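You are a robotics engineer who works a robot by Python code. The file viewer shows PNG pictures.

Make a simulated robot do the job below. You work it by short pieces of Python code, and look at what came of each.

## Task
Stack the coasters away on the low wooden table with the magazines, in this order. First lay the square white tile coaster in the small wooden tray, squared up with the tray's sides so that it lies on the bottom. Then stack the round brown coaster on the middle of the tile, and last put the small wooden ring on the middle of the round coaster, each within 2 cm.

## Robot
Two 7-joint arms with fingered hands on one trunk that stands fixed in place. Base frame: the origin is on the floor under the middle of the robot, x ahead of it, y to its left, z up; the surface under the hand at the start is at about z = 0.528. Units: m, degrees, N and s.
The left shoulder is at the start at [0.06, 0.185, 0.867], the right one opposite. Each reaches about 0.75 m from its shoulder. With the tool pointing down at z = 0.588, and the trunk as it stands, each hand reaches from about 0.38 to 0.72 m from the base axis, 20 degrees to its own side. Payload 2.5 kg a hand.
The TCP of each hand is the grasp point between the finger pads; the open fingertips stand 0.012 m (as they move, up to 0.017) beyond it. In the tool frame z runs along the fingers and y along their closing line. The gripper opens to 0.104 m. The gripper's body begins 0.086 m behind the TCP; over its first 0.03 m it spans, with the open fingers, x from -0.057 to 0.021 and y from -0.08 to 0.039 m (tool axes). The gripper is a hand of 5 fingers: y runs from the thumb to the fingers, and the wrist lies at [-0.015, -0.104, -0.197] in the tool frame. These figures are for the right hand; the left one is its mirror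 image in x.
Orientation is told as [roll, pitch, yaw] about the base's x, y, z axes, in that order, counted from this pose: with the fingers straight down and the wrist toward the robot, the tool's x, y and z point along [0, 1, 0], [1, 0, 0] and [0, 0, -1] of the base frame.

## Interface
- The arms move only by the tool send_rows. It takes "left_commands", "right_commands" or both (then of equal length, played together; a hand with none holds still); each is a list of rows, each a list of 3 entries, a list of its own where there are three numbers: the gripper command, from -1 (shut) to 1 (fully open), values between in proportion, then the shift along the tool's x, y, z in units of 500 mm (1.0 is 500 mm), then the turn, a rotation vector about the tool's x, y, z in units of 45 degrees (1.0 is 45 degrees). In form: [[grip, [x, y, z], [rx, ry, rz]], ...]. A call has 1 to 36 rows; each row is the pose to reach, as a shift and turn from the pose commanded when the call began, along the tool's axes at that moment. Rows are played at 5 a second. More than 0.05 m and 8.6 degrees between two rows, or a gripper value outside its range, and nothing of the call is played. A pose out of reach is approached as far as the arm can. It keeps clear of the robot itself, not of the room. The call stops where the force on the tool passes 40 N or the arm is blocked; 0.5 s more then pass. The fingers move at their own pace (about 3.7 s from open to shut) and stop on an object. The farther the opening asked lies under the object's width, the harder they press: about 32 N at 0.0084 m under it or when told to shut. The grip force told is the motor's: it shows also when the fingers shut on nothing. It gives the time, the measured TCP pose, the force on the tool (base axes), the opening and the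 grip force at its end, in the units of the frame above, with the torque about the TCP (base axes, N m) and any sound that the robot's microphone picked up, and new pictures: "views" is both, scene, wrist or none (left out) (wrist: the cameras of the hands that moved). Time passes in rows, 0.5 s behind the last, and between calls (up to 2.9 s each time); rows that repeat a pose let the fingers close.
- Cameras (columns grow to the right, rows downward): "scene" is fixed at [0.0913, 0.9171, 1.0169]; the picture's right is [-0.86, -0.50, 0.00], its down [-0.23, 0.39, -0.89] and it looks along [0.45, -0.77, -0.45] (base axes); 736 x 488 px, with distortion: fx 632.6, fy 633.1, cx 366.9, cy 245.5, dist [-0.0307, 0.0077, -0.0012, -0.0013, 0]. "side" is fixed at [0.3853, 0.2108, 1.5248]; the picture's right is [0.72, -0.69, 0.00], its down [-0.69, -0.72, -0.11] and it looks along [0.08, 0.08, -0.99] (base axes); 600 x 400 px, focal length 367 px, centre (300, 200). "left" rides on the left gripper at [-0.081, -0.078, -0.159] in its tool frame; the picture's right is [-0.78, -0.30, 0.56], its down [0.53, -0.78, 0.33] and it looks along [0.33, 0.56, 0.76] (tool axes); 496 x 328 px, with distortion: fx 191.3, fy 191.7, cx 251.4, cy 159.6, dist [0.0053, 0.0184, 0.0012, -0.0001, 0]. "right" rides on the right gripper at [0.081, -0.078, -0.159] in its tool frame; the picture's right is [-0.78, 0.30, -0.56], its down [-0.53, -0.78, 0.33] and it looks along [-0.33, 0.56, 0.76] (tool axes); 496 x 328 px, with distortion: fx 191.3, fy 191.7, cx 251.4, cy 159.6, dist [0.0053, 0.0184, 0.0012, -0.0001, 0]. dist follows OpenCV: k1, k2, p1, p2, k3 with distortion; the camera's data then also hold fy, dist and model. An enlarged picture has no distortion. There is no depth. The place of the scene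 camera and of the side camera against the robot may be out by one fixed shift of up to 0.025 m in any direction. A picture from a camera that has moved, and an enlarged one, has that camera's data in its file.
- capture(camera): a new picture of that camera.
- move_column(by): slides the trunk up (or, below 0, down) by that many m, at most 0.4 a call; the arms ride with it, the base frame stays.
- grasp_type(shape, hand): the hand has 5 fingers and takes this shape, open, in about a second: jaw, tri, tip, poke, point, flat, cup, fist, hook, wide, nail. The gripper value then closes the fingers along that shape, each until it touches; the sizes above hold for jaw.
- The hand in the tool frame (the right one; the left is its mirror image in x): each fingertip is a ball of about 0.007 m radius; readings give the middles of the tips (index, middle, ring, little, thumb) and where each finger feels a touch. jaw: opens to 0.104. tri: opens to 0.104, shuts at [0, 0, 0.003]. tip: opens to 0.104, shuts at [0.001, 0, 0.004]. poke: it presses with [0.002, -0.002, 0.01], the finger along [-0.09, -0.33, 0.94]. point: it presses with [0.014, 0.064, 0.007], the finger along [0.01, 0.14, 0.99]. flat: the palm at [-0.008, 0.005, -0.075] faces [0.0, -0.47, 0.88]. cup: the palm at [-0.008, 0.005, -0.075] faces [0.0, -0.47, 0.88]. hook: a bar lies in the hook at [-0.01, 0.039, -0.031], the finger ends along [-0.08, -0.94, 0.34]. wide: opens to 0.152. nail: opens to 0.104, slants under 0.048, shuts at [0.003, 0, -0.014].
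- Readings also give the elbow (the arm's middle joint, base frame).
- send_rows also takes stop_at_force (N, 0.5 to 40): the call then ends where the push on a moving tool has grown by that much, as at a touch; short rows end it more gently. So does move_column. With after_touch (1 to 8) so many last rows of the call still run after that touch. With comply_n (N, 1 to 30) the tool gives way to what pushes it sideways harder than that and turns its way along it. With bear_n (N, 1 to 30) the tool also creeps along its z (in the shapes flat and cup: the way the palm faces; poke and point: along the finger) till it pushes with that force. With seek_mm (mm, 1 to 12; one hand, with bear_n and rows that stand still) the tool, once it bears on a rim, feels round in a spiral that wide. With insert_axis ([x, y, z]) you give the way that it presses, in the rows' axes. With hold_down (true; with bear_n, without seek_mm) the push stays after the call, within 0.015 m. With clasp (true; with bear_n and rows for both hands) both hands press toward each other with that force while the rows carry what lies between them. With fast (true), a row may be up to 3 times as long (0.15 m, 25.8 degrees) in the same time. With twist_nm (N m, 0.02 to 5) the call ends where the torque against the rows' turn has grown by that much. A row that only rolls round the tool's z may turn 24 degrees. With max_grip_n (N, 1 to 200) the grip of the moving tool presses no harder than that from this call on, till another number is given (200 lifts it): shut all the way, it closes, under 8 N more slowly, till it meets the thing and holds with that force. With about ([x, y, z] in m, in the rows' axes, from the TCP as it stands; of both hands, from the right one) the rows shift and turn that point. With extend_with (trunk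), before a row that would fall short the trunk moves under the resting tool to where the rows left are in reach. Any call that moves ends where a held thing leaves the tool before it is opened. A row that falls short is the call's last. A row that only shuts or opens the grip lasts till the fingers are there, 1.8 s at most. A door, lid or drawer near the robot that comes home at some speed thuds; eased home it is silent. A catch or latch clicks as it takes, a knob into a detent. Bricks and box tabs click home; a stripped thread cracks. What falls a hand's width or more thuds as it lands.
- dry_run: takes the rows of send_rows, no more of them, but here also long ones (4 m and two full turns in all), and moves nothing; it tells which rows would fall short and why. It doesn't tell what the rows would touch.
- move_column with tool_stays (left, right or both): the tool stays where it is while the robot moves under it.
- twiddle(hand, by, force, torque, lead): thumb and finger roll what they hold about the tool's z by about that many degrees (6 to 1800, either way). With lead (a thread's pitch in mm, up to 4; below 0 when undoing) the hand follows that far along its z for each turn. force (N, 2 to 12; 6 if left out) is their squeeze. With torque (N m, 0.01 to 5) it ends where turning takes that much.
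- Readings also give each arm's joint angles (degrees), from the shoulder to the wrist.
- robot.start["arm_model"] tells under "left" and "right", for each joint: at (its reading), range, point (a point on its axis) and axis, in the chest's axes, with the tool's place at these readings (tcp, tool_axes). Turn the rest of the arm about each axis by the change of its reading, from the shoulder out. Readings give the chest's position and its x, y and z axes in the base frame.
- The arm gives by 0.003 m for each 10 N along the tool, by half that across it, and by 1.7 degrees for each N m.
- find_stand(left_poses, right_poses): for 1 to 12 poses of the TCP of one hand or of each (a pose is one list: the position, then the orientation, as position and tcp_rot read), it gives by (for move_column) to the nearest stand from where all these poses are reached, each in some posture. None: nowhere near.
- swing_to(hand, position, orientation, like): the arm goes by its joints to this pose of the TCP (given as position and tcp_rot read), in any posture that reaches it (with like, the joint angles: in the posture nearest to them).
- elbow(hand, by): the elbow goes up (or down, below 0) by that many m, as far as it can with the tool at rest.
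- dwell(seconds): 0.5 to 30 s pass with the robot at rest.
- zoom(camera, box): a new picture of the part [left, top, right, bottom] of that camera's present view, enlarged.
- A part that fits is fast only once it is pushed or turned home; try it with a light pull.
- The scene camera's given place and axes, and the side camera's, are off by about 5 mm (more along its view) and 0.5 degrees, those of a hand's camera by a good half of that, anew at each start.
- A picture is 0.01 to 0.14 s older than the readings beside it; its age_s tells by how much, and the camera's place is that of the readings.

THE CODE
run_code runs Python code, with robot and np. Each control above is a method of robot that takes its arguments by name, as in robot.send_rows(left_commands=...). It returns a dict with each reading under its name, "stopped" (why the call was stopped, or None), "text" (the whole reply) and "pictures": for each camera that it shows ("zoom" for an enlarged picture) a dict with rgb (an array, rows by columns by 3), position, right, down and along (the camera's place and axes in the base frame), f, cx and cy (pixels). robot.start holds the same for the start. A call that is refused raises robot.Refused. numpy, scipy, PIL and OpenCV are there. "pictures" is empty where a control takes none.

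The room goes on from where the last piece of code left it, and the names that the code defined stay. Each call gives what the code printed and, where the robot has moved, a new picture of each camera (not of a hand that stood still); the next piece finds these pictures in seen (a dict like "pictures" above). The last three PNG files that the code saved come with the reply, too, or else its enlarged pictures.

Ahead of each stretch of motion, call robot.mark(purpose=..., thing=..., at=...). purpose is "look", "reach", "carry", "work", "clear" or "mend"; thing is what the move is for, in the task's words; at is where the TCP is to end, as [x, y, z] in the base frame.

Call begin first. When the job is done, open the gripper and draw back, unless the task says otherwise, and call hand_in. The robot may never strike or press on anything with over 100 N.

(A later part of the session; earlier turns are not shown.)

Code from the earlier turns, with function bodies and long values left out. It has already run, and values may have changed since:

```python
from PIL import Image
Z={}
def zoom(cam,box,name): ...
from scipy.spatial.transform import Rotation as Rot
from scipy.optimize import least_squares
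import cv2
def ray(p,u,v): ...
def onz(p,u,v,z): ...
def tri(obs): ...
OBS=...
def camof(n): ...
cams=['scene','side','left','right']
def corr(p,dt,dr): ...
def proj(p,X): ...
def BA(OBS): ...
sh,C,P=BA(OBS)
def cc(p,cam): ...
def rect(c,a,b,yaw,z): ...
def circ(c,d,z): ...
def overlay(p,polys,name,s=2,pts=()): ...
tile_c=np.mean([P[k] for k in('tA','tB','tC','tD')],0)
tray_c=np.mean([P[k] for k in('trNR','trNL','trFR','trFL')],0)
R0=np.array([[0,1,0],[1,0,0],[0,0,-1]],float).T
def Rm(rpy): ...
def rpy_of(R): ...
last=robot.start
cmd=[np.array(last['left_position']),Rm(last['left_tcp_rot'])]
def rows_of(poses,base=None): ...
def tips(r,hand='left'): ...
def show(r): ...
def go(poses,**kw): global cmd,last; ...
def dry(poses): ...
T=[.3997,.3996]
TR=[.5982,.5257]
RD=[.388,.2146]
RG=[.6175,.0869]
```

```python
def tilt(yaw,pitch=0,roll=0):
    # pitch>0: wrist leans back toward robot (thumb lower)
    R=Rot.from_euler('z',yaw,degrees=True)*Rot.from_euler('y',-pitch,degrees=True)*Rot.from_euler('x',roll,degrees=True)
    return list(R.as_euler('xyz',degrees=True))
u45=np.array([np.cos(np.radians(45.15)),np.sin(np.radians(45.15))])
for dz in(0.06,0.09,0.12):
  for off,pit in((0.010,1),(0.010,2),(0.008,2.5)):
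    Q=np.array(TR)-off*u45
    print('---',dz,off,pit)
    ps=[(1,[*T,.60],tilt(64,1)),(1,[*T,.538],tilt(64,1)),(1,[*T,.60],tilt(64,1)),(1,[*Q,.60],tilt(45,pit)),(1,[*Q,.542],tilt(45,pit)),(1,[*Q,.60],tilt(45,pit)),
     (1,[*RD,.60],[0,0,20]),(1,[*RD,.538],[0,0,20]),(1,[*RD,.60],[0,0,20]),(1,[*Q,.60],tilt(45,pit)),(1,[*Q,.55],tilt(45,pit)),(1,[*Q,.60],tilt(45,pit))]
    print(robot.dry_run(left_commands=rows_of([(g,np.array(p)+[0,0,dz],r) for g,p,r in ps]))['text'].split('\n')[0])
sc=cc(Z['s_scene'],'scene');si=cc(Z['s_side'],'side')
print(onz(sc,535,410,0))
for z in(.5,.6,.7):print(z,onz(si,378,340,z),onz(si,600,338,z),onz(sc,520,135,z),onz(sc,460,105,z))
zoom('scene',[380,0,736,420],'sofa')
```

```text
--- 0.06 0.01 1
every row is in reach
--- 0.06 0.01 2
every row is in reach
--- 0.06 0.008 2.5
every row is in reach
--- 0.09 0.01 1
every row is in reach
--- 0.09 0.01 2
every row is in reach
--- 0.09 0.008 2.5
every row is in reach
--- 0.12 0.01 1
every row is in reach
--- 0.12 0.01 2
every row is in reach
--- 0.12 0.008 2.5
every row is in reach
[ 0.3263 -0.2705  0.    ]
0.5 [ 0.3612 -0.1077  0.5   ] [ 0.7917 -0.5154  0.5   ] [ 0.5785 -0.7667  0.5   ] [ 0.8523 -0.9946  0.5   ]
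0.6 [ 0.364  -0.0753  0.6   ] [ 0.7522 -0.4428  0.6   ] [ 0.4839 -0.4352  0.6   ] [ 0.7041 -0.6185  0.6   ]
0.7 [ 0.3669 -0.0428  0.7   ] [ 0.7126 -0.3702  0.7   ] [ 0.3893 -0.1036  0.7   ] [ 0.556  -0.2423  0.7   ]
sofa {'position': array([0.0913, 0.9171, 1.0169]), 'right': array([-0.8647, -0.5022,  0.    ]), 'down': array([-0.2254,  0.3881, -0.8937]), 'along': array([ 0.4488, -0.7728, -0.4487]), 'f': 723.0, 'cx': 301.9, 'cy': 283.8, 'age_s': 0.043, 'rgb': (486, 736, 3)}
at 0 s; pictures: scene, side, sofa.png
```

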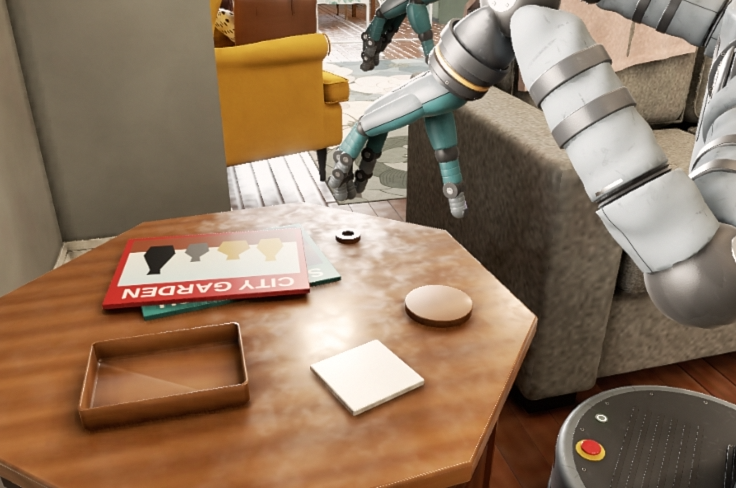

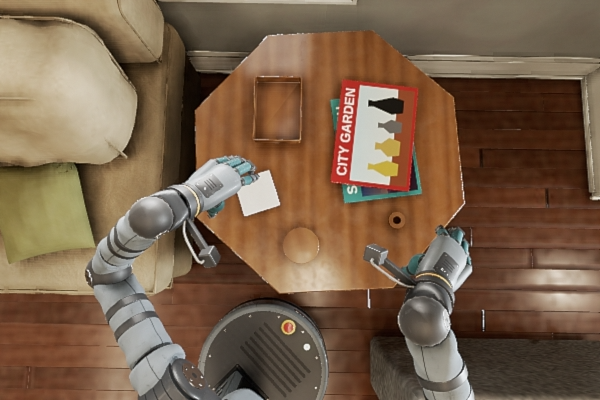

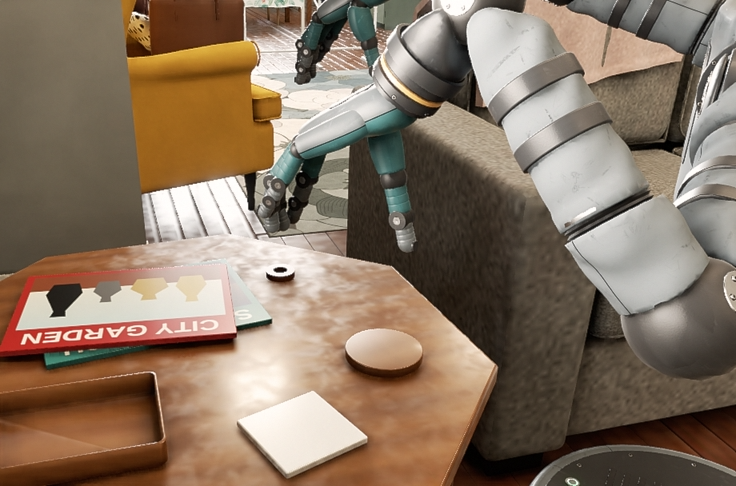

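```python
def ease(n): 
    t=np.arange(1,n+1)/n; return .5*(t*t*(3-2*t))+.5*t
YT=63.8
xt=Rm([0,0,YT])[:,0]
G=np.array([*T,0])-0.002*xt
robot.mark(purpose='reach',thing='square white tile coaster',at=[float(G[0]),float(G[1]),0.538])
r=robot.move_column(by=-0.08);print(r['stopped'],r['left_position'],r['right_position'])
r=robot.grasp_type(shape='wide',hand='left');last=r;show(r)
cmd=[np.array(r['left_position']),Rm(r['left_tcp_rot'])]
gw=lambda o:2*o/0.152-1
p0=cmd[0].copy();p1=np.array([G[0],G[1],0.562])
ps=[]
for s in ease(10):
    p=p0+(p1-p0)*np.array([1-(1-s)**2,1-(1-s)**2,s])
    ps.append((gw(.114),p,tilt(YT*s,1*s)))
r=go(ps)
```

```text
None [0.3581, 0.3884, 0.687] [0.5392, 0.052, 0.742]
time: 2.5
left_position: [0.3588, 0.3902, 0.6864]
left_tcp_rot: [-0.1, 0.2, 0.0]
left_wrist_force: [0.3, 0.2, -0.5]
left_ft_torque: [0.0, 0.01, 0.0]
left_opening: 0.1493
left_grip_force: 0.1
left_shape: wide
left_fingertips: [[-0.0055, 0.0804, -0.0141], [0.0114, 0.0828, -0.0121], [0.0283, 0.0794, -0.013], [0.0443, 0.0735, -0.0326], [0.0002, -0.0829, -0.0135]]
left_joint angles: [1.7, 68.6, 40.3, 117.7, 75.9, -100.5, 13.2]
left_elbow: [0.0788, 0.4378, 0.7064]
trunk travel left (down, up): [-0.342, 0.508]
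chest position: [0.0029, 0.0014, 0.7875]
chest axes: [[1.0, 0.0, -0.0034], [0.0, 1.0, -0.0022], [0.0034, 0.0022, 1.0]]
tips base
 [[0.4392 0.3847 0.7002]
 [0.4416 0.4016 0.6982]
 [0.4382 0.4185 0.6991]
 [0.4324 0.4346 0.7187]
 [0.2759 0.3904 0.7002]]
time: 5.8
left_position: [0.4011, 0.3978, 0.5619]
left_tcp_rot: [0.1, -1.1, 63.7]
left_wrist_force: [0.5, 0.5, -0.2]
left_ft_torque: [-0.01, 0.0, 0.02]
left_opening: 0.1141
left_grip_force: 0.1
left_shape: wide
left_fingertips: [[-0.0057, 0.0632, -0.0005], [0.0109, 0.0642, 0.0004], [0.0286, 0.0649, -0.0032], [0.0431, 0.0618, -0.0226], [0.0, -0.0641, -0.001]]
left_joint angles: [23.0, 64.2, -15.4, 118.4, 32.0, -109.7, 83.7]
left_elbow: [0.1253, 0.4252, 0.6798]
left joints allow a turn about the tool's z of: [180.0, -10.0]
trunk travel left (down, up): [-0.342, 0.508]
chest position: [0.0024, 0.0023, 0.7873]
chest axes: [[1.0, 0.0, -0.0037], [0.0, 1.0, -0.002], [0.0037, 0.002, 1.0]]
tips base
 [[0.4342 0.4519 0.5636]
 [0.4198 0.4602 0.5628]
 [0.4042 0.4686 0.5664]
 [0.3897 0.4719 0.5858]
 [0.3727 0.3403 0.5617]]
at 6 s; pictures: scene, right, left, side
```

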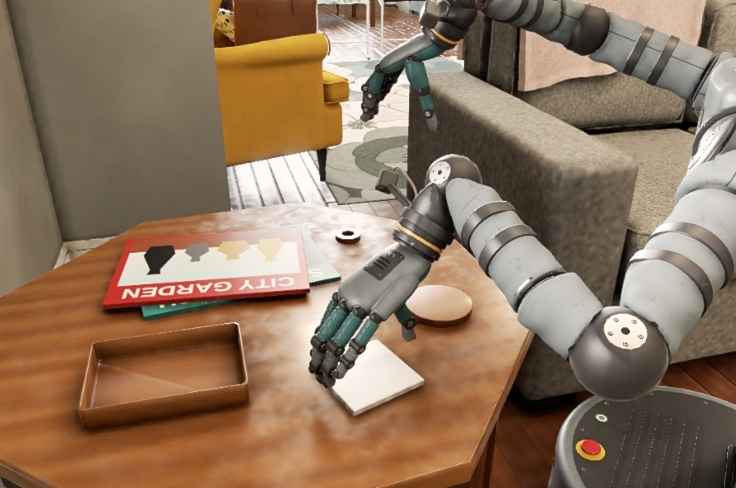

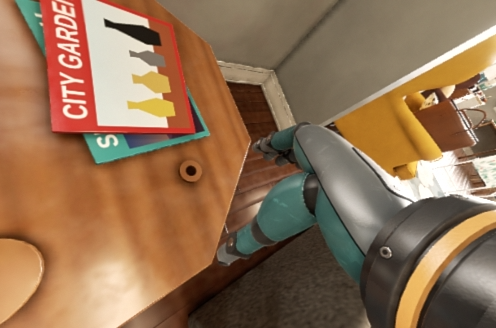

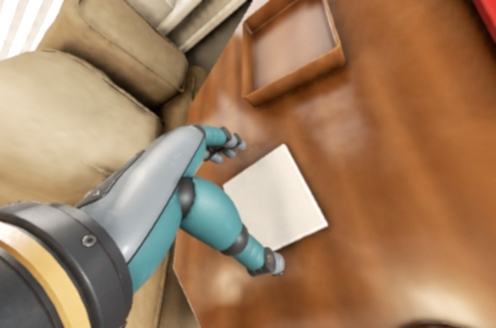

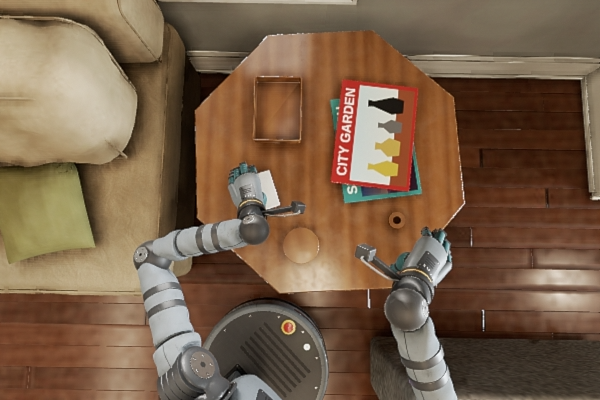

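```python
p=zoom('left',[185,125,345,290],'l_t2')
overlay(p,[rect(tile_c,.099,.099,63.8,.5355),rect(tile_c,.099,.099,63.8,.5275)],'o1',s=3,pts=tips(last))
p=zoom('scene',[290,300,450,425],'sc_t2')
overlay(cc(p,'scene'),[rect(tile_c,.099,.099,63.8,.5355)],'o2',pts=tips(last))
p=zoom('left',[225,0,365,115],'l_tr2')
overlay(p,[rect(tray_c,.18,.13,45.15,.5577),rect(tray_c,.18,.13,45.15,.5275),rect(tray_c,.17,.12,45.15,.532)],'o3',s=3)
import os
for n in('o1','o2','o3'):Image.open(n+'.png').save(n+'.png')
```

```text
l_t2 {'position': array([0.4381, 0.2884, 0.7206]), 'right': array([ 0.57  , -0.5973, -0.5642]), 'down': array([-0.8202, -0.4542, -0.3476]), 'along': array([-0.0487,  0.661 , -0.7489]), 'f': 379.3, 'cx': 221.1, 'cy': 68.3, 'age_s': 0.017, 'rgb': (324, 496, 3)}
sc_t2 {'position': array([0.0913, 0.9171, 1.0169]), 'right': array([-0.8647, -0.5022,  0.    ]), 'down': array([-0.2254,  0.3881, -0.8937]), 'along': array([ 0.4488, -0.7728, -0.4487]), 'f': 2448.8, 'cx': 355.4, 'cy': -211.1, 'age_s': 0.024, 'rgb': (486, 736, 3)}
l_tr2 {'position': array([0.4381, 0.2884, 0.7206]), 'right': array([ 0.57  , -0.5973, -0.5642]), 'down': array([-0.8202, -0.4542, -0.3476]), 'along': array([-0.0487,  0.661 , -0.7489]), 'f': 547.3, 'cx': 123.8, 'cy': 451.3, 'age_s': 0.017, 'rgb': (324, 496, 3)}
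at 6 s; pictures: o1.png, o2.png, o3.png
```

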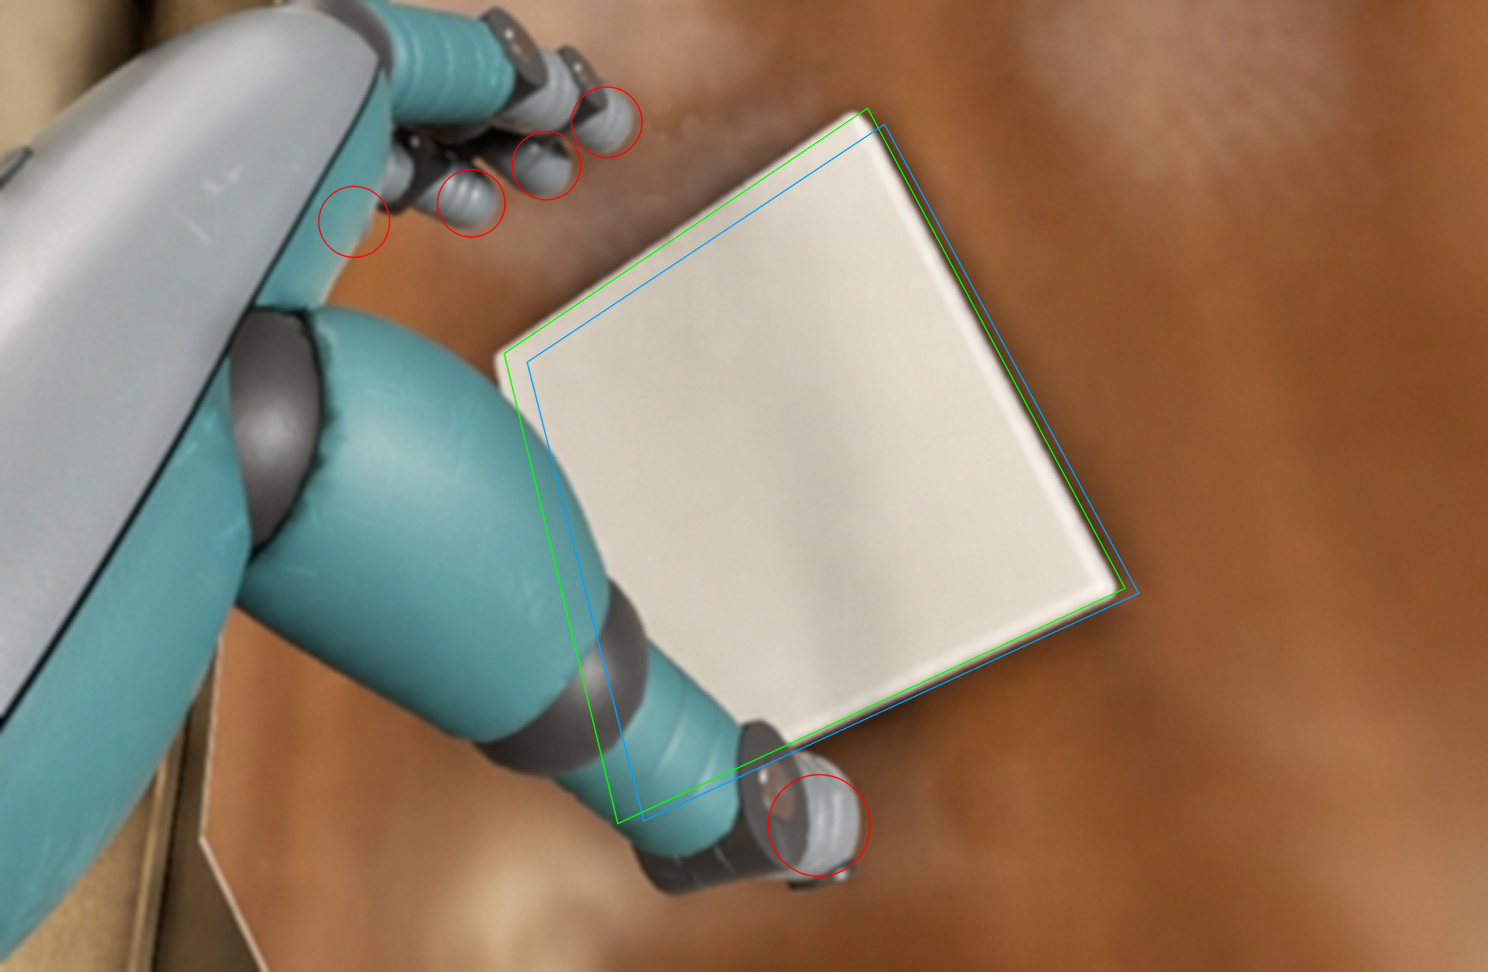

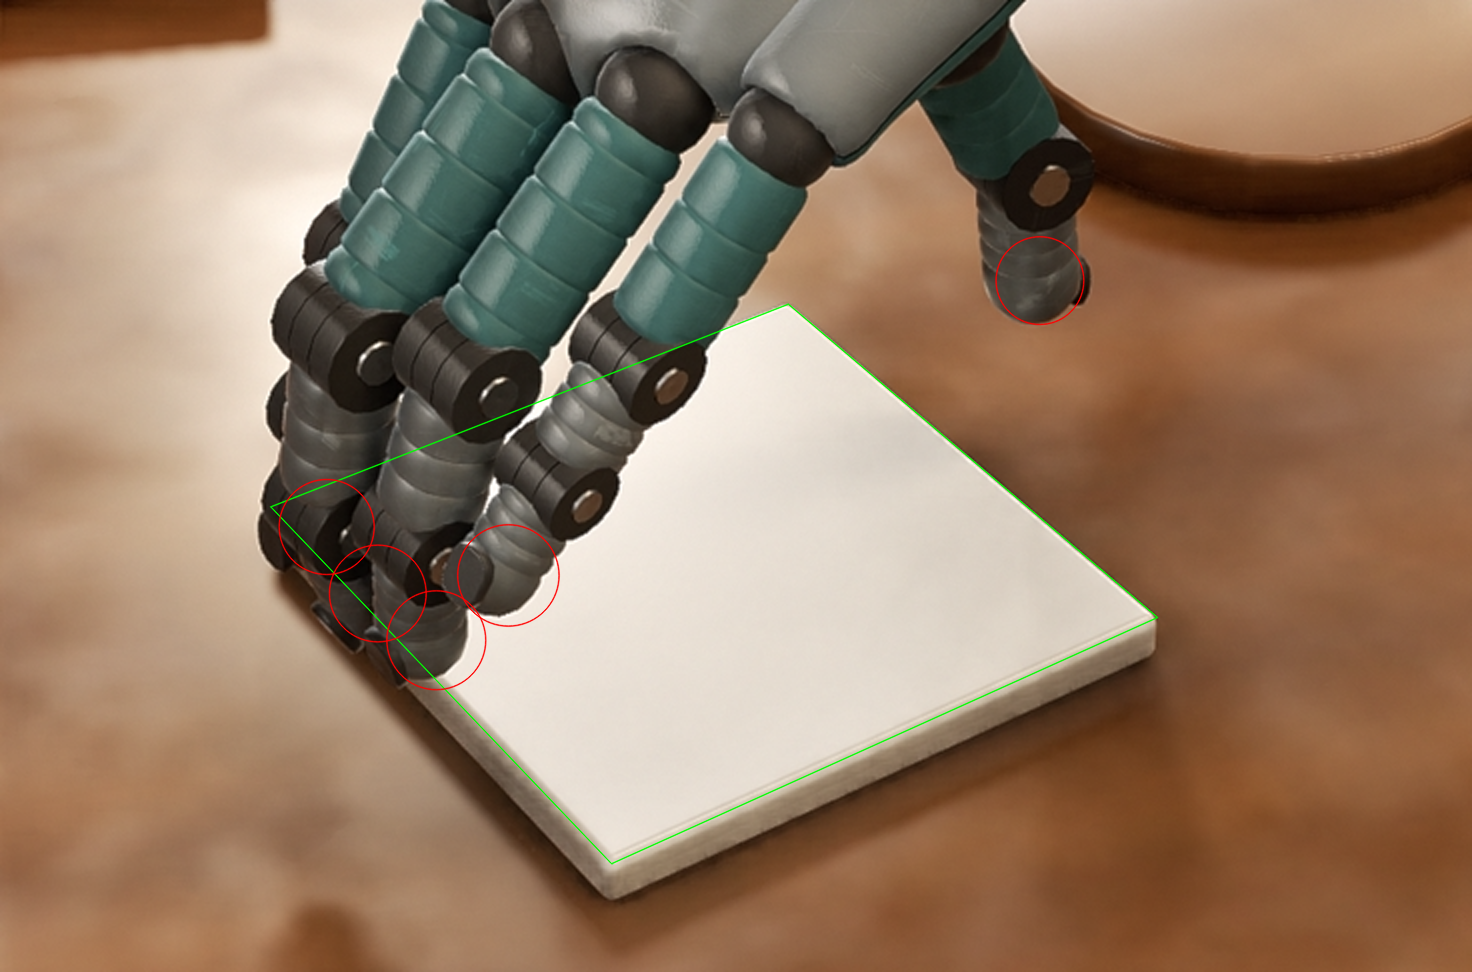

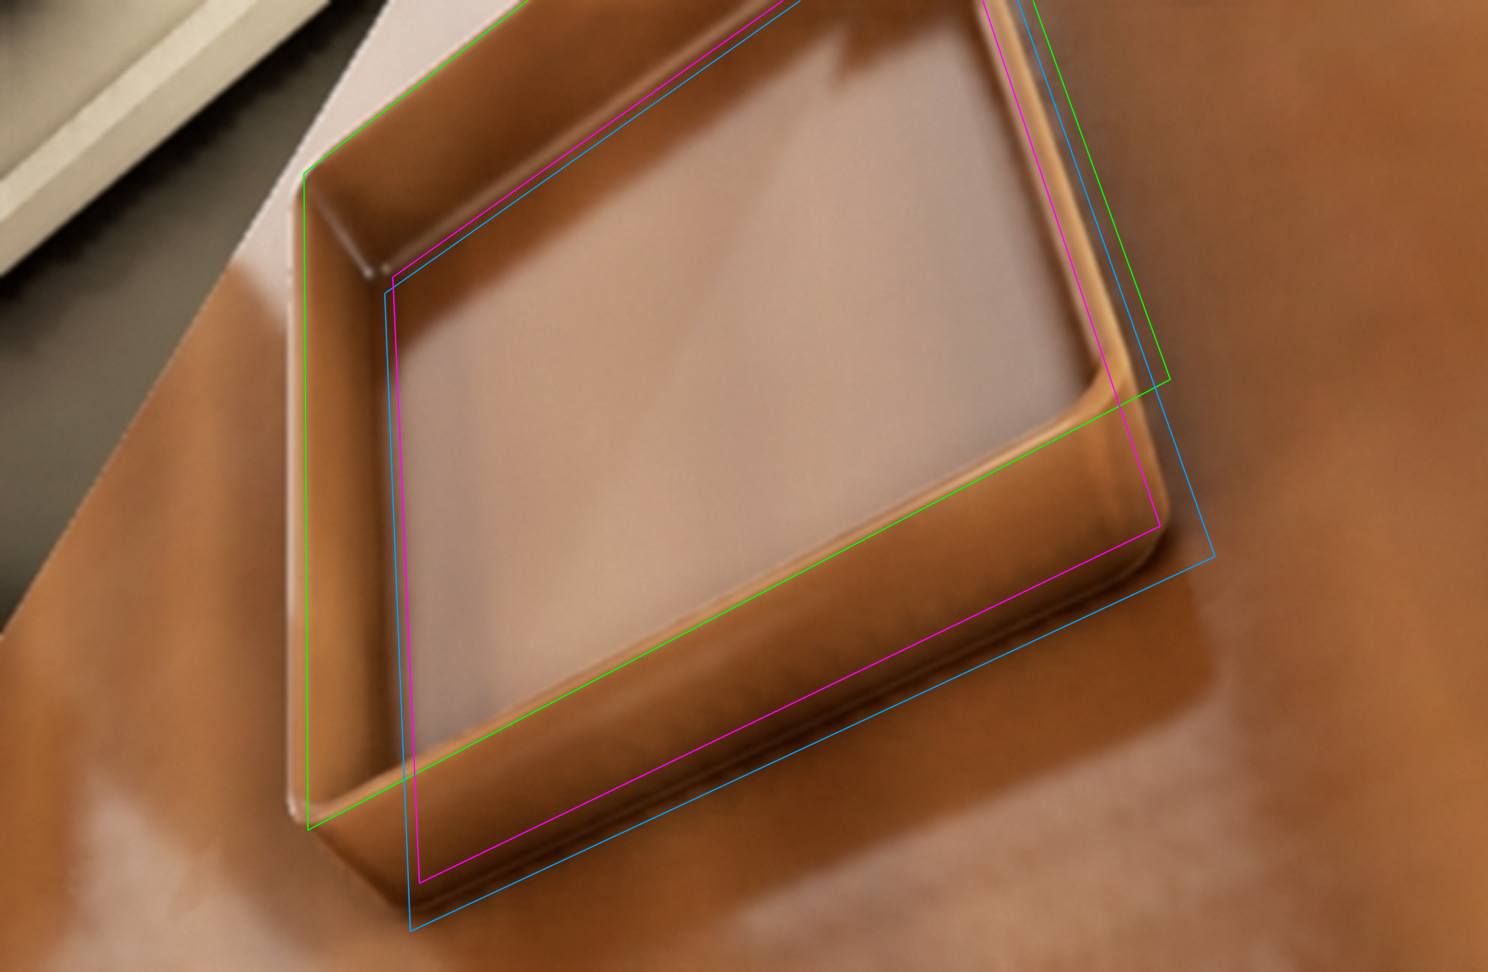

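```python
G=np.array([*T,0])-0.001*xt
zs=[.557,.552,.547,.543,.540,.538,.5365,.535,.5335,.532]
ps=[(gw(.108),[G[0],G[1],z],tilt(YT,max(0.1,1-0.3*(i+1)))) for i,z in enumerate(zs)]
r=go(ps,stop_at_force=3)
p=zoom('scene',[290,320,440,430],'sc_t3')
p=zoom('left',[185,125,345,290],'l_t3')
```

```text
time: 8.2
left_position: [0.3997, 0.3981, 0.5374]
left_tcp_rot: [0.0, -0.5, 63.8]
left_wrist_force: [-0.7, -0.5, -0.4]
left_ft_torque: [0.07, 0.0, -0.01]
left_opening: 0.1062
left_grip_force: 0.0
left_shape: wide
left_fingertips: [[-0.0064, 0.0596, 0.0017], [0.0106, 0.0609, 0.0031], [0.0282, 0.062, -0.0014], [0.0437, 0.0594, -0.0212], [-0.0003, -0.0607, 0.0011]]
left_touch: [-, [0.008, 0.0643, 0.0109], -, -, -]
left_joint angles: [18.7, 63.7, -15.5, 117.3, 30.5, -105.8, 85.2]
left_elbow: [0.1174, 0.4236, 0.6774]
left joints allow a turn about the tool's z of: [100.0, -90.0]
trunk travel left (down, up): [-0.342, 0.508]
chest position: [0.0023, 0.0022, 0.7873]
chest axes: [[1.0, 0.0, -0.0036], [0.0, 1.0, -0.0019], [0.0036, 0.0019, 1.0]]
stopped in row 10 (left hand): the force on the tool changed by as much as was asked; the commanded pose now lies on the row's line, as far along as the tool got
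tips base
 [[0.4318 0.4488 0.5362]
 [0.4171 0.4574 0.5348]
 [0.4018 0.4662 0.5393]
 [0.3866 0.4705 0.5591]
 [0.3732 0.3435 0.5358]]
sc_t3 {'position': array([0.0913, 0.9171, 1.0169]), 'right': array([-0.8647, -0.5022,  0.    ]), 'down': array([-0.2254,  0.3881, -0.8937]), 'along': array([ 0.4488, -0.7728, -0.4487]), 'f': 2781.4, 'cx': 375.9, 'cy': -327.9, 'age_s': 0.017, 'rgb': (486, 736, 3)}
l_t3 {'position': array([0.4375, 0.2898, 0.6972]), 'right': array([ 0.5667, -0.6051, -0.5593]), 'down': array([-0.8224, -0.4567, -0.3392]), 'along': array([-0.0502,  0.6522, -0.7564]), 'f': 379.3, 'cx': 221.1, 'cy': 68.3, 'age_s': 0.042, 'rgb': (324, 496, 3)}
at 8 s; pictures: scene, left, side, sc_t3.png, l_t3.png
```

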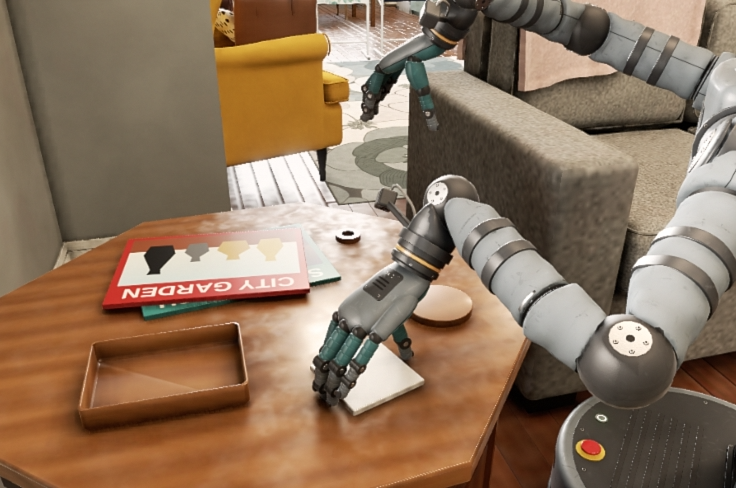

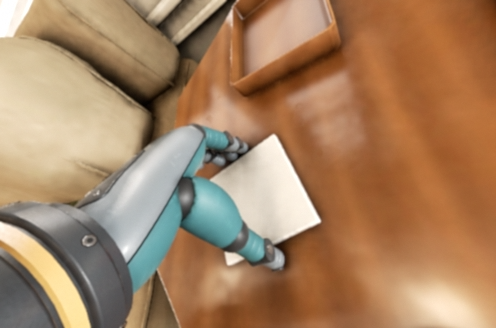

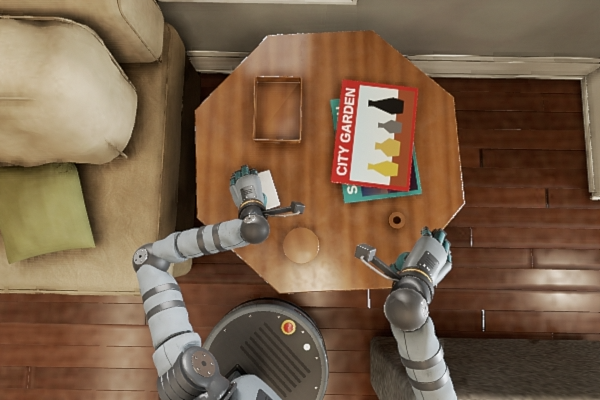

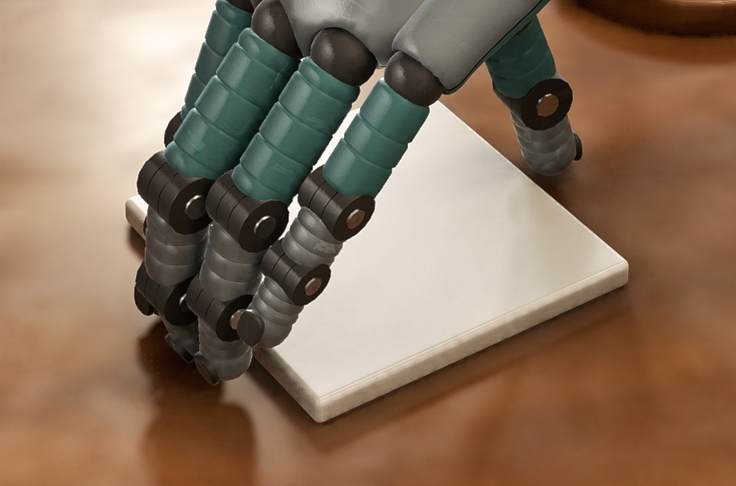

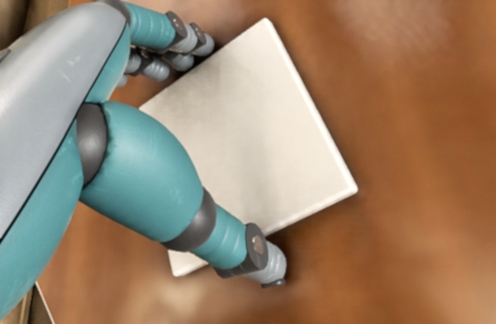

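```python
z3=[0,0,0]
def raw(rows,**kw):
    global last,cmd
    r=robot.send_rows(left_commands=rows,**kw);last=r
    cmd=[np.array(r['left_position']),Rm(r['left_tcp_rot'])]
    show(r);return r
def touches(r):
    R=Rm(r['left_tcp_rot']);p=np.array(r['left_position'])
    for t in r.get('left_touch') or []:
        print('   touch',None if t is None or isinstance(t,str) else p+R@np.array(t))
r=raw([[gw(.108),z3,z3]]*2+[[-1,z3,z3]]*2,bear_n=5,max_grip_n=12)
touches(r)
p=zoom('scene',[290,320,440,430],'sc_t3')
p=zoom('left',[185,125,345,290],'l_t3')
```

```text
time: 10.1
left_position: [0.4014, 0.3989, 0.5392]
left_tcp_rot: [-0.1, -1.0, 63.8]
left_wrist_force: [0.0, 0.4, 6.4]
left_mean force: [0.04, 0.11, 4.81]
left_ft_torque: [0.21, -0.1, 0.03]
left_opening: 0.0992
left_grip_force: 11.4
left_shape: wide
left_fingertips: [[-0.0056, 0.053, 0.005], [0.0108, 0.058, 0.004], [0.0278, 0.0517, -0.0003], [0.0422, 0.0459, -0.0141], [-0.0007, -0.058, 0.0017]]
left_touch: [[-0.0063, 0.0484, 0.0035], [0.0102, 0.0592, 0.0122], [0.0285, 0.0474, 0.0036], -, [-0.0004, -0.0523, 0.0011]]
left_joint angles: [18.7, 63.7, -15.6, 117.3, 29.9, -105.6, 85.4]
left_elbow: [0.1174, 0.4236, 0.6774]
left joints allow a turn about the tool's z of: [100.0, -90.0]
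trunk travel left (down, up): [-0.342, 0.508]
chest position: [0.0019, 0.0019, 0.7874]
chest axes: [[1.0, 0.0, -0.003], [0.0, 1.0, -0.0015], [0.003, 0.0015, 1.0]]
tips base
 [[0.4299 0.444  0.5351]
 [0.4174 0.4558 0.5362]
 [0.3993 0.4576 0.5404]
 [0.3837 0.4585 0.554 ]
 [0.3764 0.3466 0.5365]]
   touch [0.4285 0.4396 0.5366]
   touch [0.4185 0.4567 0.528 ]
   touch [0.3968 0.4541 0.5364]
   touch None
   touch [0.3787 0.3518 0.5372]
sc_t3 {'position': array([0.0913, 0.9171, 1.0169]), 'right': array([-0.8647, -0.5022,  0.    ]), 'down': array([-0.2254,  0.3881, -0.8937]), 'along': array([ 0.4488, -0.7728, -0.4487]), 'f': 2781.4, 'cx': 375.9, 'cy': -327.9, 'age_s': 0.016, 'rgb': (486, 736, 3)}
l_t3 {'position': array([0.4369, 0.2917, 0.6959]), 'right': array([ 0.5713, -0.6005, -0.5595]), 'down': array([-0.8193, -0.4572, -0.346 ]), 'along': array([-0.0481,  0.6561, -0.7532]), 'f': 379.3, 'cx': 221.1, 'cy': 68.3, 'age_s': 0.042, 'rgb': (324, 496, 3)}
at 10 s; pictures: scene, left, side, sc_t3.png, l_t3.png
```

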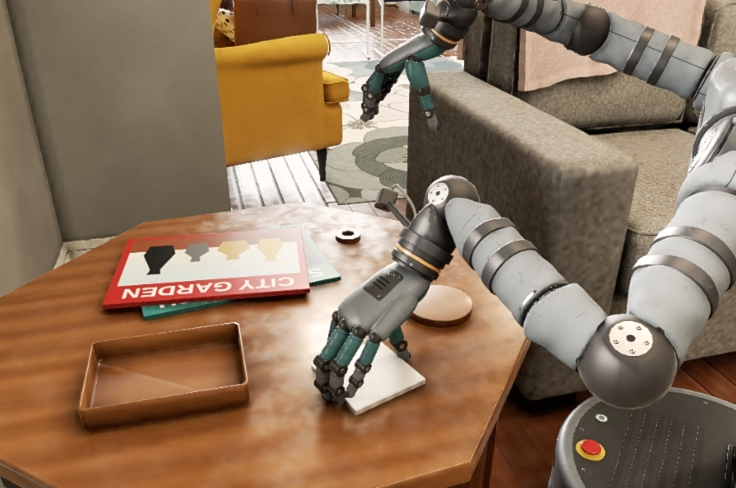

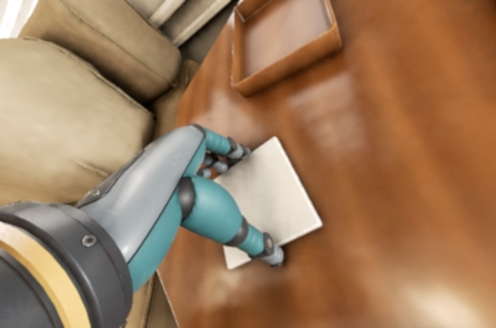

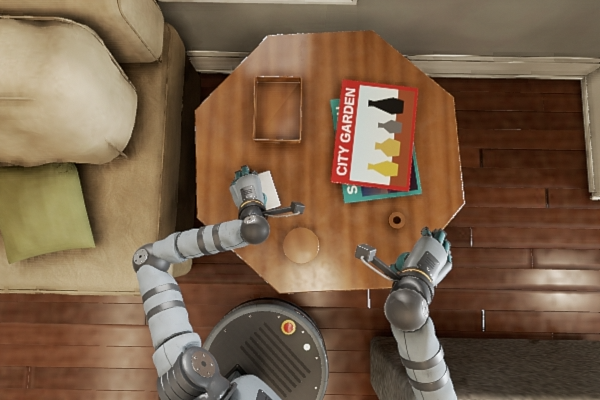

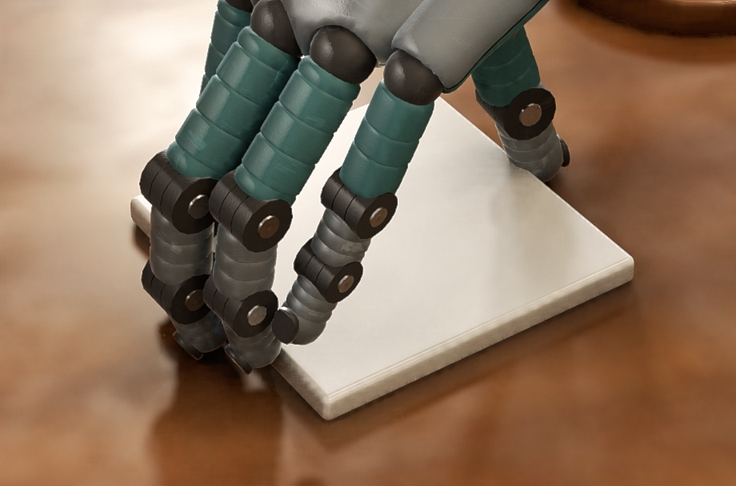

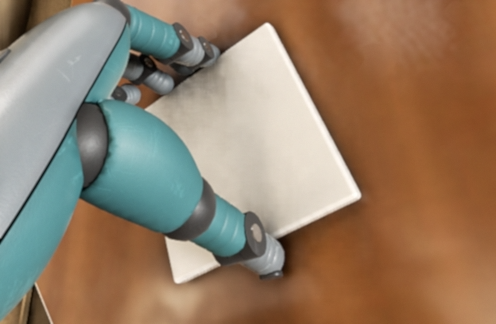

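```python
Q=np.array(TR)+[-.001,.002]-0.009*u45
robot.mark(purpose='carry',thing='square white tile coaster',at=[float(Q[0]),float(Q[1]),0.543])
p0=cmd[0].copy();rp=list(rpy_of(cmd[1]))
r=go([(-1,p0+[0,0,dz],rp) for dz in(.002,.004,.007,.012,.019,.027,.035)])
touches(r)
p=zoom('scene',[285,290,445,420],'sc_t4')
p=zoom('left',[185,125,345,290],'l_t4')
```

```text
time: 11.8
left_position: [0.4007, 0.3992, 0.5695]
left_tcp_rot: [0.1, -0.5, 63.8]
left_wrist_force: [-0.6, 0.3, 0.4]
left_ft_torque: [0.01, 0.05, 0.0]
left_opening: 0.087
left_grip_force: 0.1
left_shape: wide
left_fingertips: [[-0.0064, 0.0477, 0.005], [0.0122, 0.0487, 0.0036], [0.0278, 0.0462, -0.0001], [0.0421, 0.0409, -0.0114], [-0.0001, -0.0443, 0.0037]]
left_joint angles: [24.4, 65.3, -15.6, 118.1, 34.3, -110.0, 83.6]
left_elbow: [0.1234, 0.4278, 0.6883]
left joints allow a turn about the tool's z of: [230.0, -10.0]
trunk travel left (down, up): [-0.341, 0.509]
chest position: [0.0024, 0.0023, 0.7871]
chest axes: [[1.0, 0.0, -0.0037], [0.0, 1.0, -0.002], [0.0037, 0.002, 1.0]]
stopped in row 7 (left hand): the held thing left the tool; the commanded pose is now the measured one
tips base
 [[0.4275 0.4392 0.5649]
 [0.4113 0.4483 0.5663]
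 [0.3962 0.4529 0.5701]
 [0.381  0.4544 0.5813]
 [0.3812 0.3594 0.5654]]
sc_t4 {'position': array([0.0913, 0.9171, 1.0169]), 'right': array([-0.8647, -0.5022,  0.    ]), 'down': array([-0.2254,  0.3881, -0.8937]), 'along': array([ 0.4488, -0.7728, -0.4487]), 'f': 2356.0, 'cx': 374.5, 'cy': -165.9, 'age_s': 0.032, 'rgb': (486, 736, 3)}
l_t4 {'position': array([0.439 , 0.2917, 0.7284]), 'right': array([ 0.5655, -0.607 , -0.5583]), 'down': array([-0.8232, -0.4573, -0.3364]), 'along': array([-0.0511,  0.6499, -0.7583]), 'f': 379.3, 'cx': 221.1, 'cy': 68.3, 'age_s': 0.038, 'rgb': (324, 496, 3)}
at 12 s; pictures: scene, left, side, sc_t4.png, l_t4.png
```

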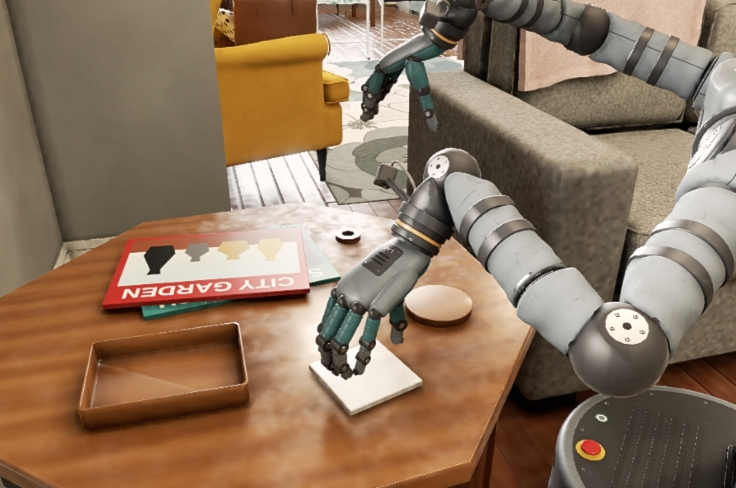

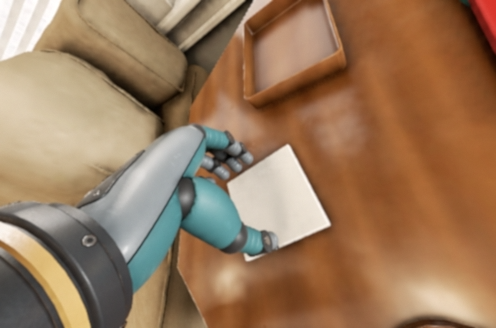

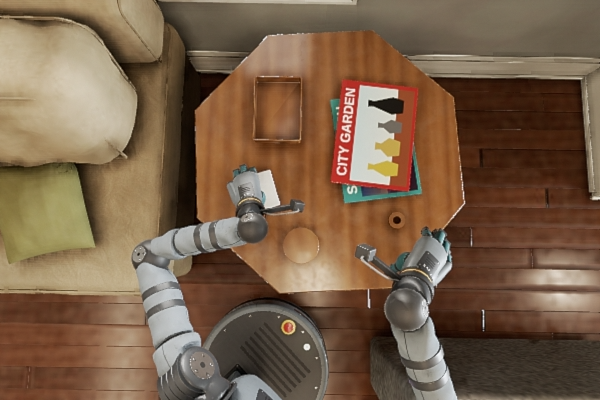

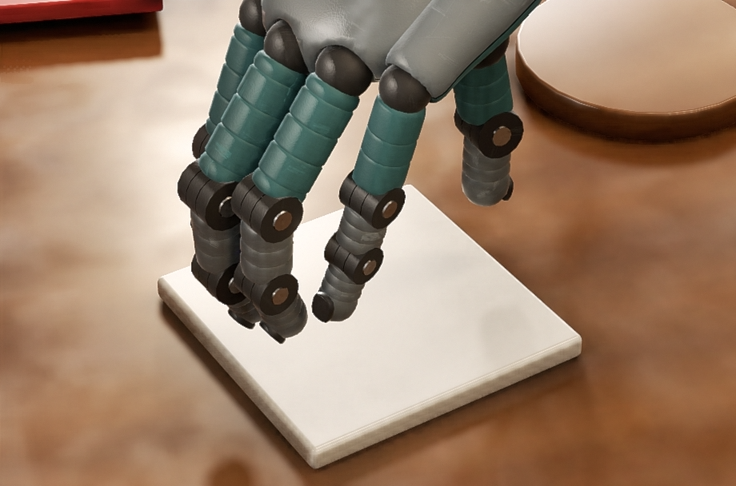

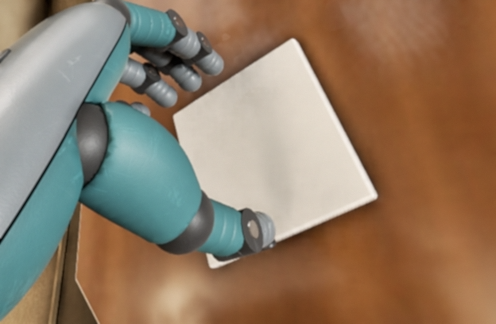

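```python
robot.mark(purpose='mend',thing='square white tile coaster',at=[0.401,0.399,0.538])
r=robot.grasp_type(shape='tri',hand='left');last=r;show(r)
cmd=[np.array(r['left_position']),Rm(r['left_tcp_rot'])]
yt=Rm([0,0,YT])[:,1]
for n,pts in(('sc_tile',[(125,203),(320,404),(629,262)]),('sc_t3',[(130,200),(329,400),(634,259)]),('sc_t4',[(158,279),(314,451),(582,338)])):
    X=np.array([onz(cc(Z[n],'scene'),u,v,.5355) for u,v in pts]);c=(X[0]+X[2])/2;d=X[1]-X[2];e=X[1]-X[0]
    print(n,c,c@xt,c@yt,np.degrees(np.arctan2(d[1],d[0])),np.degrees(np.arctan2(e[1],e[0]))-90)
for n,pts in(('l_t3',[(267,21),(359,197),(174,284)]),('l_t4',[(294,38),(376,196),(210,269),(173,116)])):
    X=np.array([onz(Z[n],u,v,.536) for u,v in pts]);c=(X[0]+X[2])/2;d=X[0]-X[1];e=X[2]-X[1]
    print(n,c,c@xt,c@yt,np.degrees(np.arctan2(d[1],d[0])),np.degrees(np.arctan2(e[1],e[0]))-90,np.linalg.norm(d),np.linalg.norm(e))
print('index/thumb at grip',np.array([0.4299,0.444,0])@yt,np.array([0.3764,0.3466,0])@yt)
p=zoom('scene',[300,305,420,385],'sc_t5')
p=zoom('left',[185,120,275,180],'l_t5')
```

```text
time: 13.2
left_position: [0.4006, 0.3992, 0.5697]
left_tcp_rot: [0.0, -0.5, 63.8]
left_wrist_force: [-0.3, 0.3, 0.7]
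left_ft_torque: [0.02, -0.01, 0.01]
left_opening: 0.098
left_grip_force: 0.0
left_shape: tri
left_fingertips: [[-0.0079, 0.0585, 0.0031], [0.0091, 0.0591, 0.0037], [0.0243, -0.0082, -0.0507], [0.0372, -0.0089, -0.0569], [0.0, -0.0596, 0.0016]]
left_joint angles: [24.3, 65.3, -15.4, 118.1, 34.5, -109.9, 83.6]
left_elbow: [0.1234, 0.4278, 0.6883]
trunk travel left (down, up): [-0.341, 0.509]
chest position: [0.0024, 0.0023, 0.7871]
chest axes: [[1.0, 0.0, -0.0037], [0.0, 1.0, -0.002], [0.0037, 0.002, 1.0]]
tips base
 [[0.4335 0.4482 0.5671]
 [0.4185 0.4563 0.5665]
 [0.375  0.4022 0.6203]
 [0.3631 0.4072 0.6265]
 [0.3743 0.3457 0.5676]]
sc_tile [0.3994 0.4002 0.5355] -0.18168138549322327 0.535460940516721 64.28456039598507 64.21627506324799
sc_t3 [0.3989 0.3984 0.5355] -0.18200891279330267 0.5336014842083376 64.44339785590415 64.71524193156682
sc_t4 [0.4012 0.401  0.5355] -0.18293894519607615 0.5369388072283378 62.12960823413155 62.65092442930552
l_t3 [0.3964 0.4003 0.536 ] -0.1789946556739695 0.5341824729902016 64.38342239303255 63.90660504851013 0.0993549666690515 0.09866073342370074
l_t4 [0.4005 0.4016 0.536 ] -0.18208102784075372 0.5371417784022362 62.563166359402615 62.65282939201654 0.09836158851476094 0.09931825188507584
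index/thumb at grip 0.5881860822505732 0.47717255391993524
sc_t5 {'position': array([0.0913, 0.9171, 1.0169]), 'right': array([-0.8647, -0.5022,  0.    ]), 'down': array([-0.2254,  0.3881, -0.8937]), 'along': array([ 0.4488, -0.7728, -0.4487]), 'f': 3834.5, 'cx': 409.4, 'cy': -360.9, 'age_s': 0.032, 'rgb': (486, 736, 3)}
l_t5 {'position': array([0.439 , 0.2918, 0.7283]), 'right': array([ 0.5655, -0.6066, -0.5587]), 'down': array([-0.8232, -0.4574, -0.3364]), 'along': array([-0.0515,  0.6502, -0.758 ]), 'f': 1035.2, 'cx': 363.5, 'cy': 213.9, 'age_s': 0.024, 'rgb': (324, 496, 3)}
at 13 s; pictures: scene, left, side, sc_t5.png, l_t5.png
```

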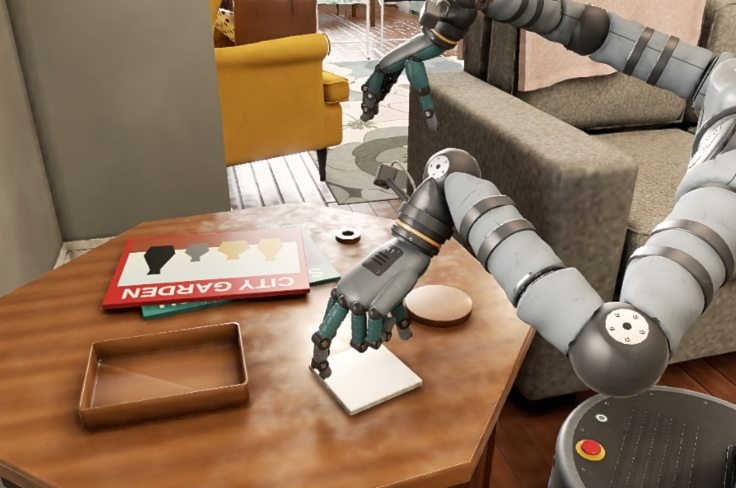

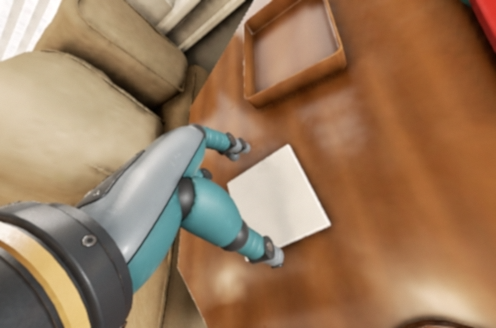

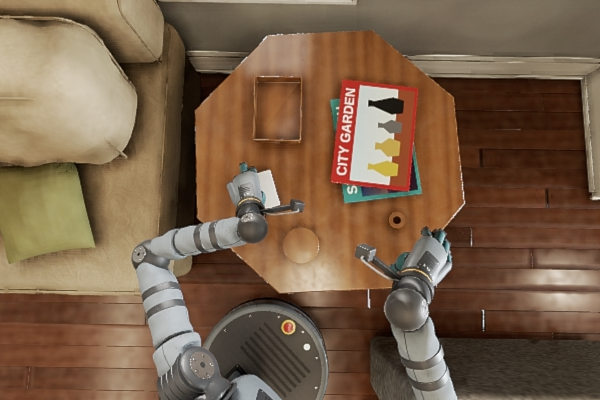

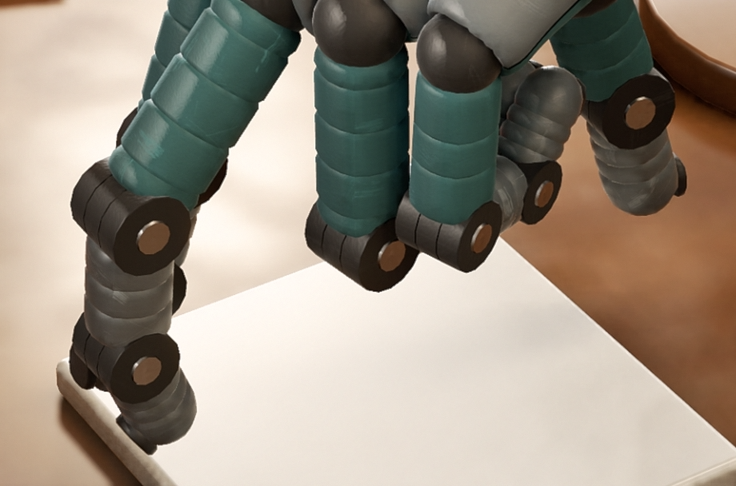

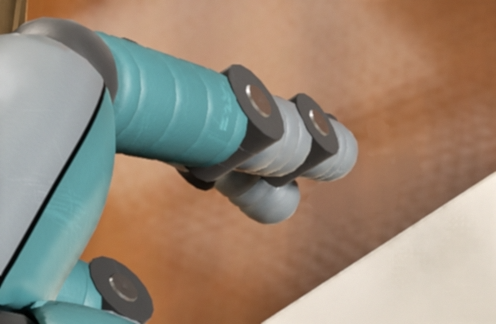

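```python
G=0.5363*yt-0.1822*xt;print(G)
YT2=62.5
zs=[.5645,.5595,.5545,.5495,.545,.542,.540,.539,.538,.537,.536,.535,.534,.533]
ps=[(1,[G[0],G[1],z],tilt(YT2,1.4)) for i,z in enumerate(zs)]
r=go(ps,stop_at_force=3);touches(r)
p=zoom('scene',[290,320,440,430],'sc_t6')
p=zoom('left',[185,125,345,290],'l_t6')
```

```text
[0.4003 0.4008 0.    ]
time: 16.1
left_position: [0.4003, 0.4007, 0.5377]
left_tcp_rot: [0.3, -1.2, 62.2]
left_wrist_force: [-0.3, -0.1, 0.9]
left_ft_torque: [-0.03, -0.02, -0.01]
left_opening: 0.0971
left_grip_force: 0.0
left_shape: tri
left_fingertips: [[-0.0079, 0.0585, 0.0031], [0.0091, 0.0591, 0.0037], [0.0252, -0.0077, -0.0548], [0.0366, -0.0086, -0.0621], [0.0001, -0.0605, 0.0011]]
left_touch: [-, -, -, -, [-0.0004, -0.0598, 0.009]]
left_joint angles: [18.2, 65.5, -16.2, 117.8, 31.0, -103.9, 85.3]
left_elbow: [0.1131, 0.4251, 0.6815]
left joints allow a turn about the tool's z of: [20.0, -90.0]
trunk travel left (down, up): [-0.341, 0.509]
chest position: [0.0023, 0.0022, 0.7871]
chest axes: [[1.0, 0.0, -0.0036], [0.0, 1.0, -0.002], [0.0036, 0.002, 1.0]]
stopped in row 12 (left hand): the force on the tool changed by as much as was asked; the commanded pose now lies on the row's line, as far along as the tool got
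tips base
 [[0.4346 0.4488 0.5358]
 [0.4198 0.4573 0.5353]
 [0.3741 0.4045 0.5925]
 [0.3636 0.4089 0.5998]
 [0.372  0.3473 0.5353]]
   touch None
   touch None
   touch None
   touch None
   touch [0.3728 0.3478 0.5274]
sc_t6 {'position': array([0.0913, 0.9171, 1.0169]), 'right': array([-0.8647, -0.5022,  0.    ]), 'down': array([-0.2254,  0.3881, -0.8937]), 'along': array([ 0.4488, -0.7728, -0.4487]), 'f': 2781.4, 'cx': 375.9, 'cy': -327.9, 'age_s': 0.044, 'rgb': (486, 736, 3)}
l_t6 {'position': array([0.4338, 0.29  , 0.6945]), 'right': array([ 0.5548, -0.6095, -0.5664]), 'down': array([-0.8313, -0.4333, -0.3481]), 'along': array([-0.0333,  0.6639, -0.7471]), 'f': 379.3, 'cx': 221.1, 'cy': 68.3, 'age_s': 0.043, 'rgb': (324, 496, 3)}
at 17 s; pictures: scene, left, side, sc_t6.png, l_t6.png
```

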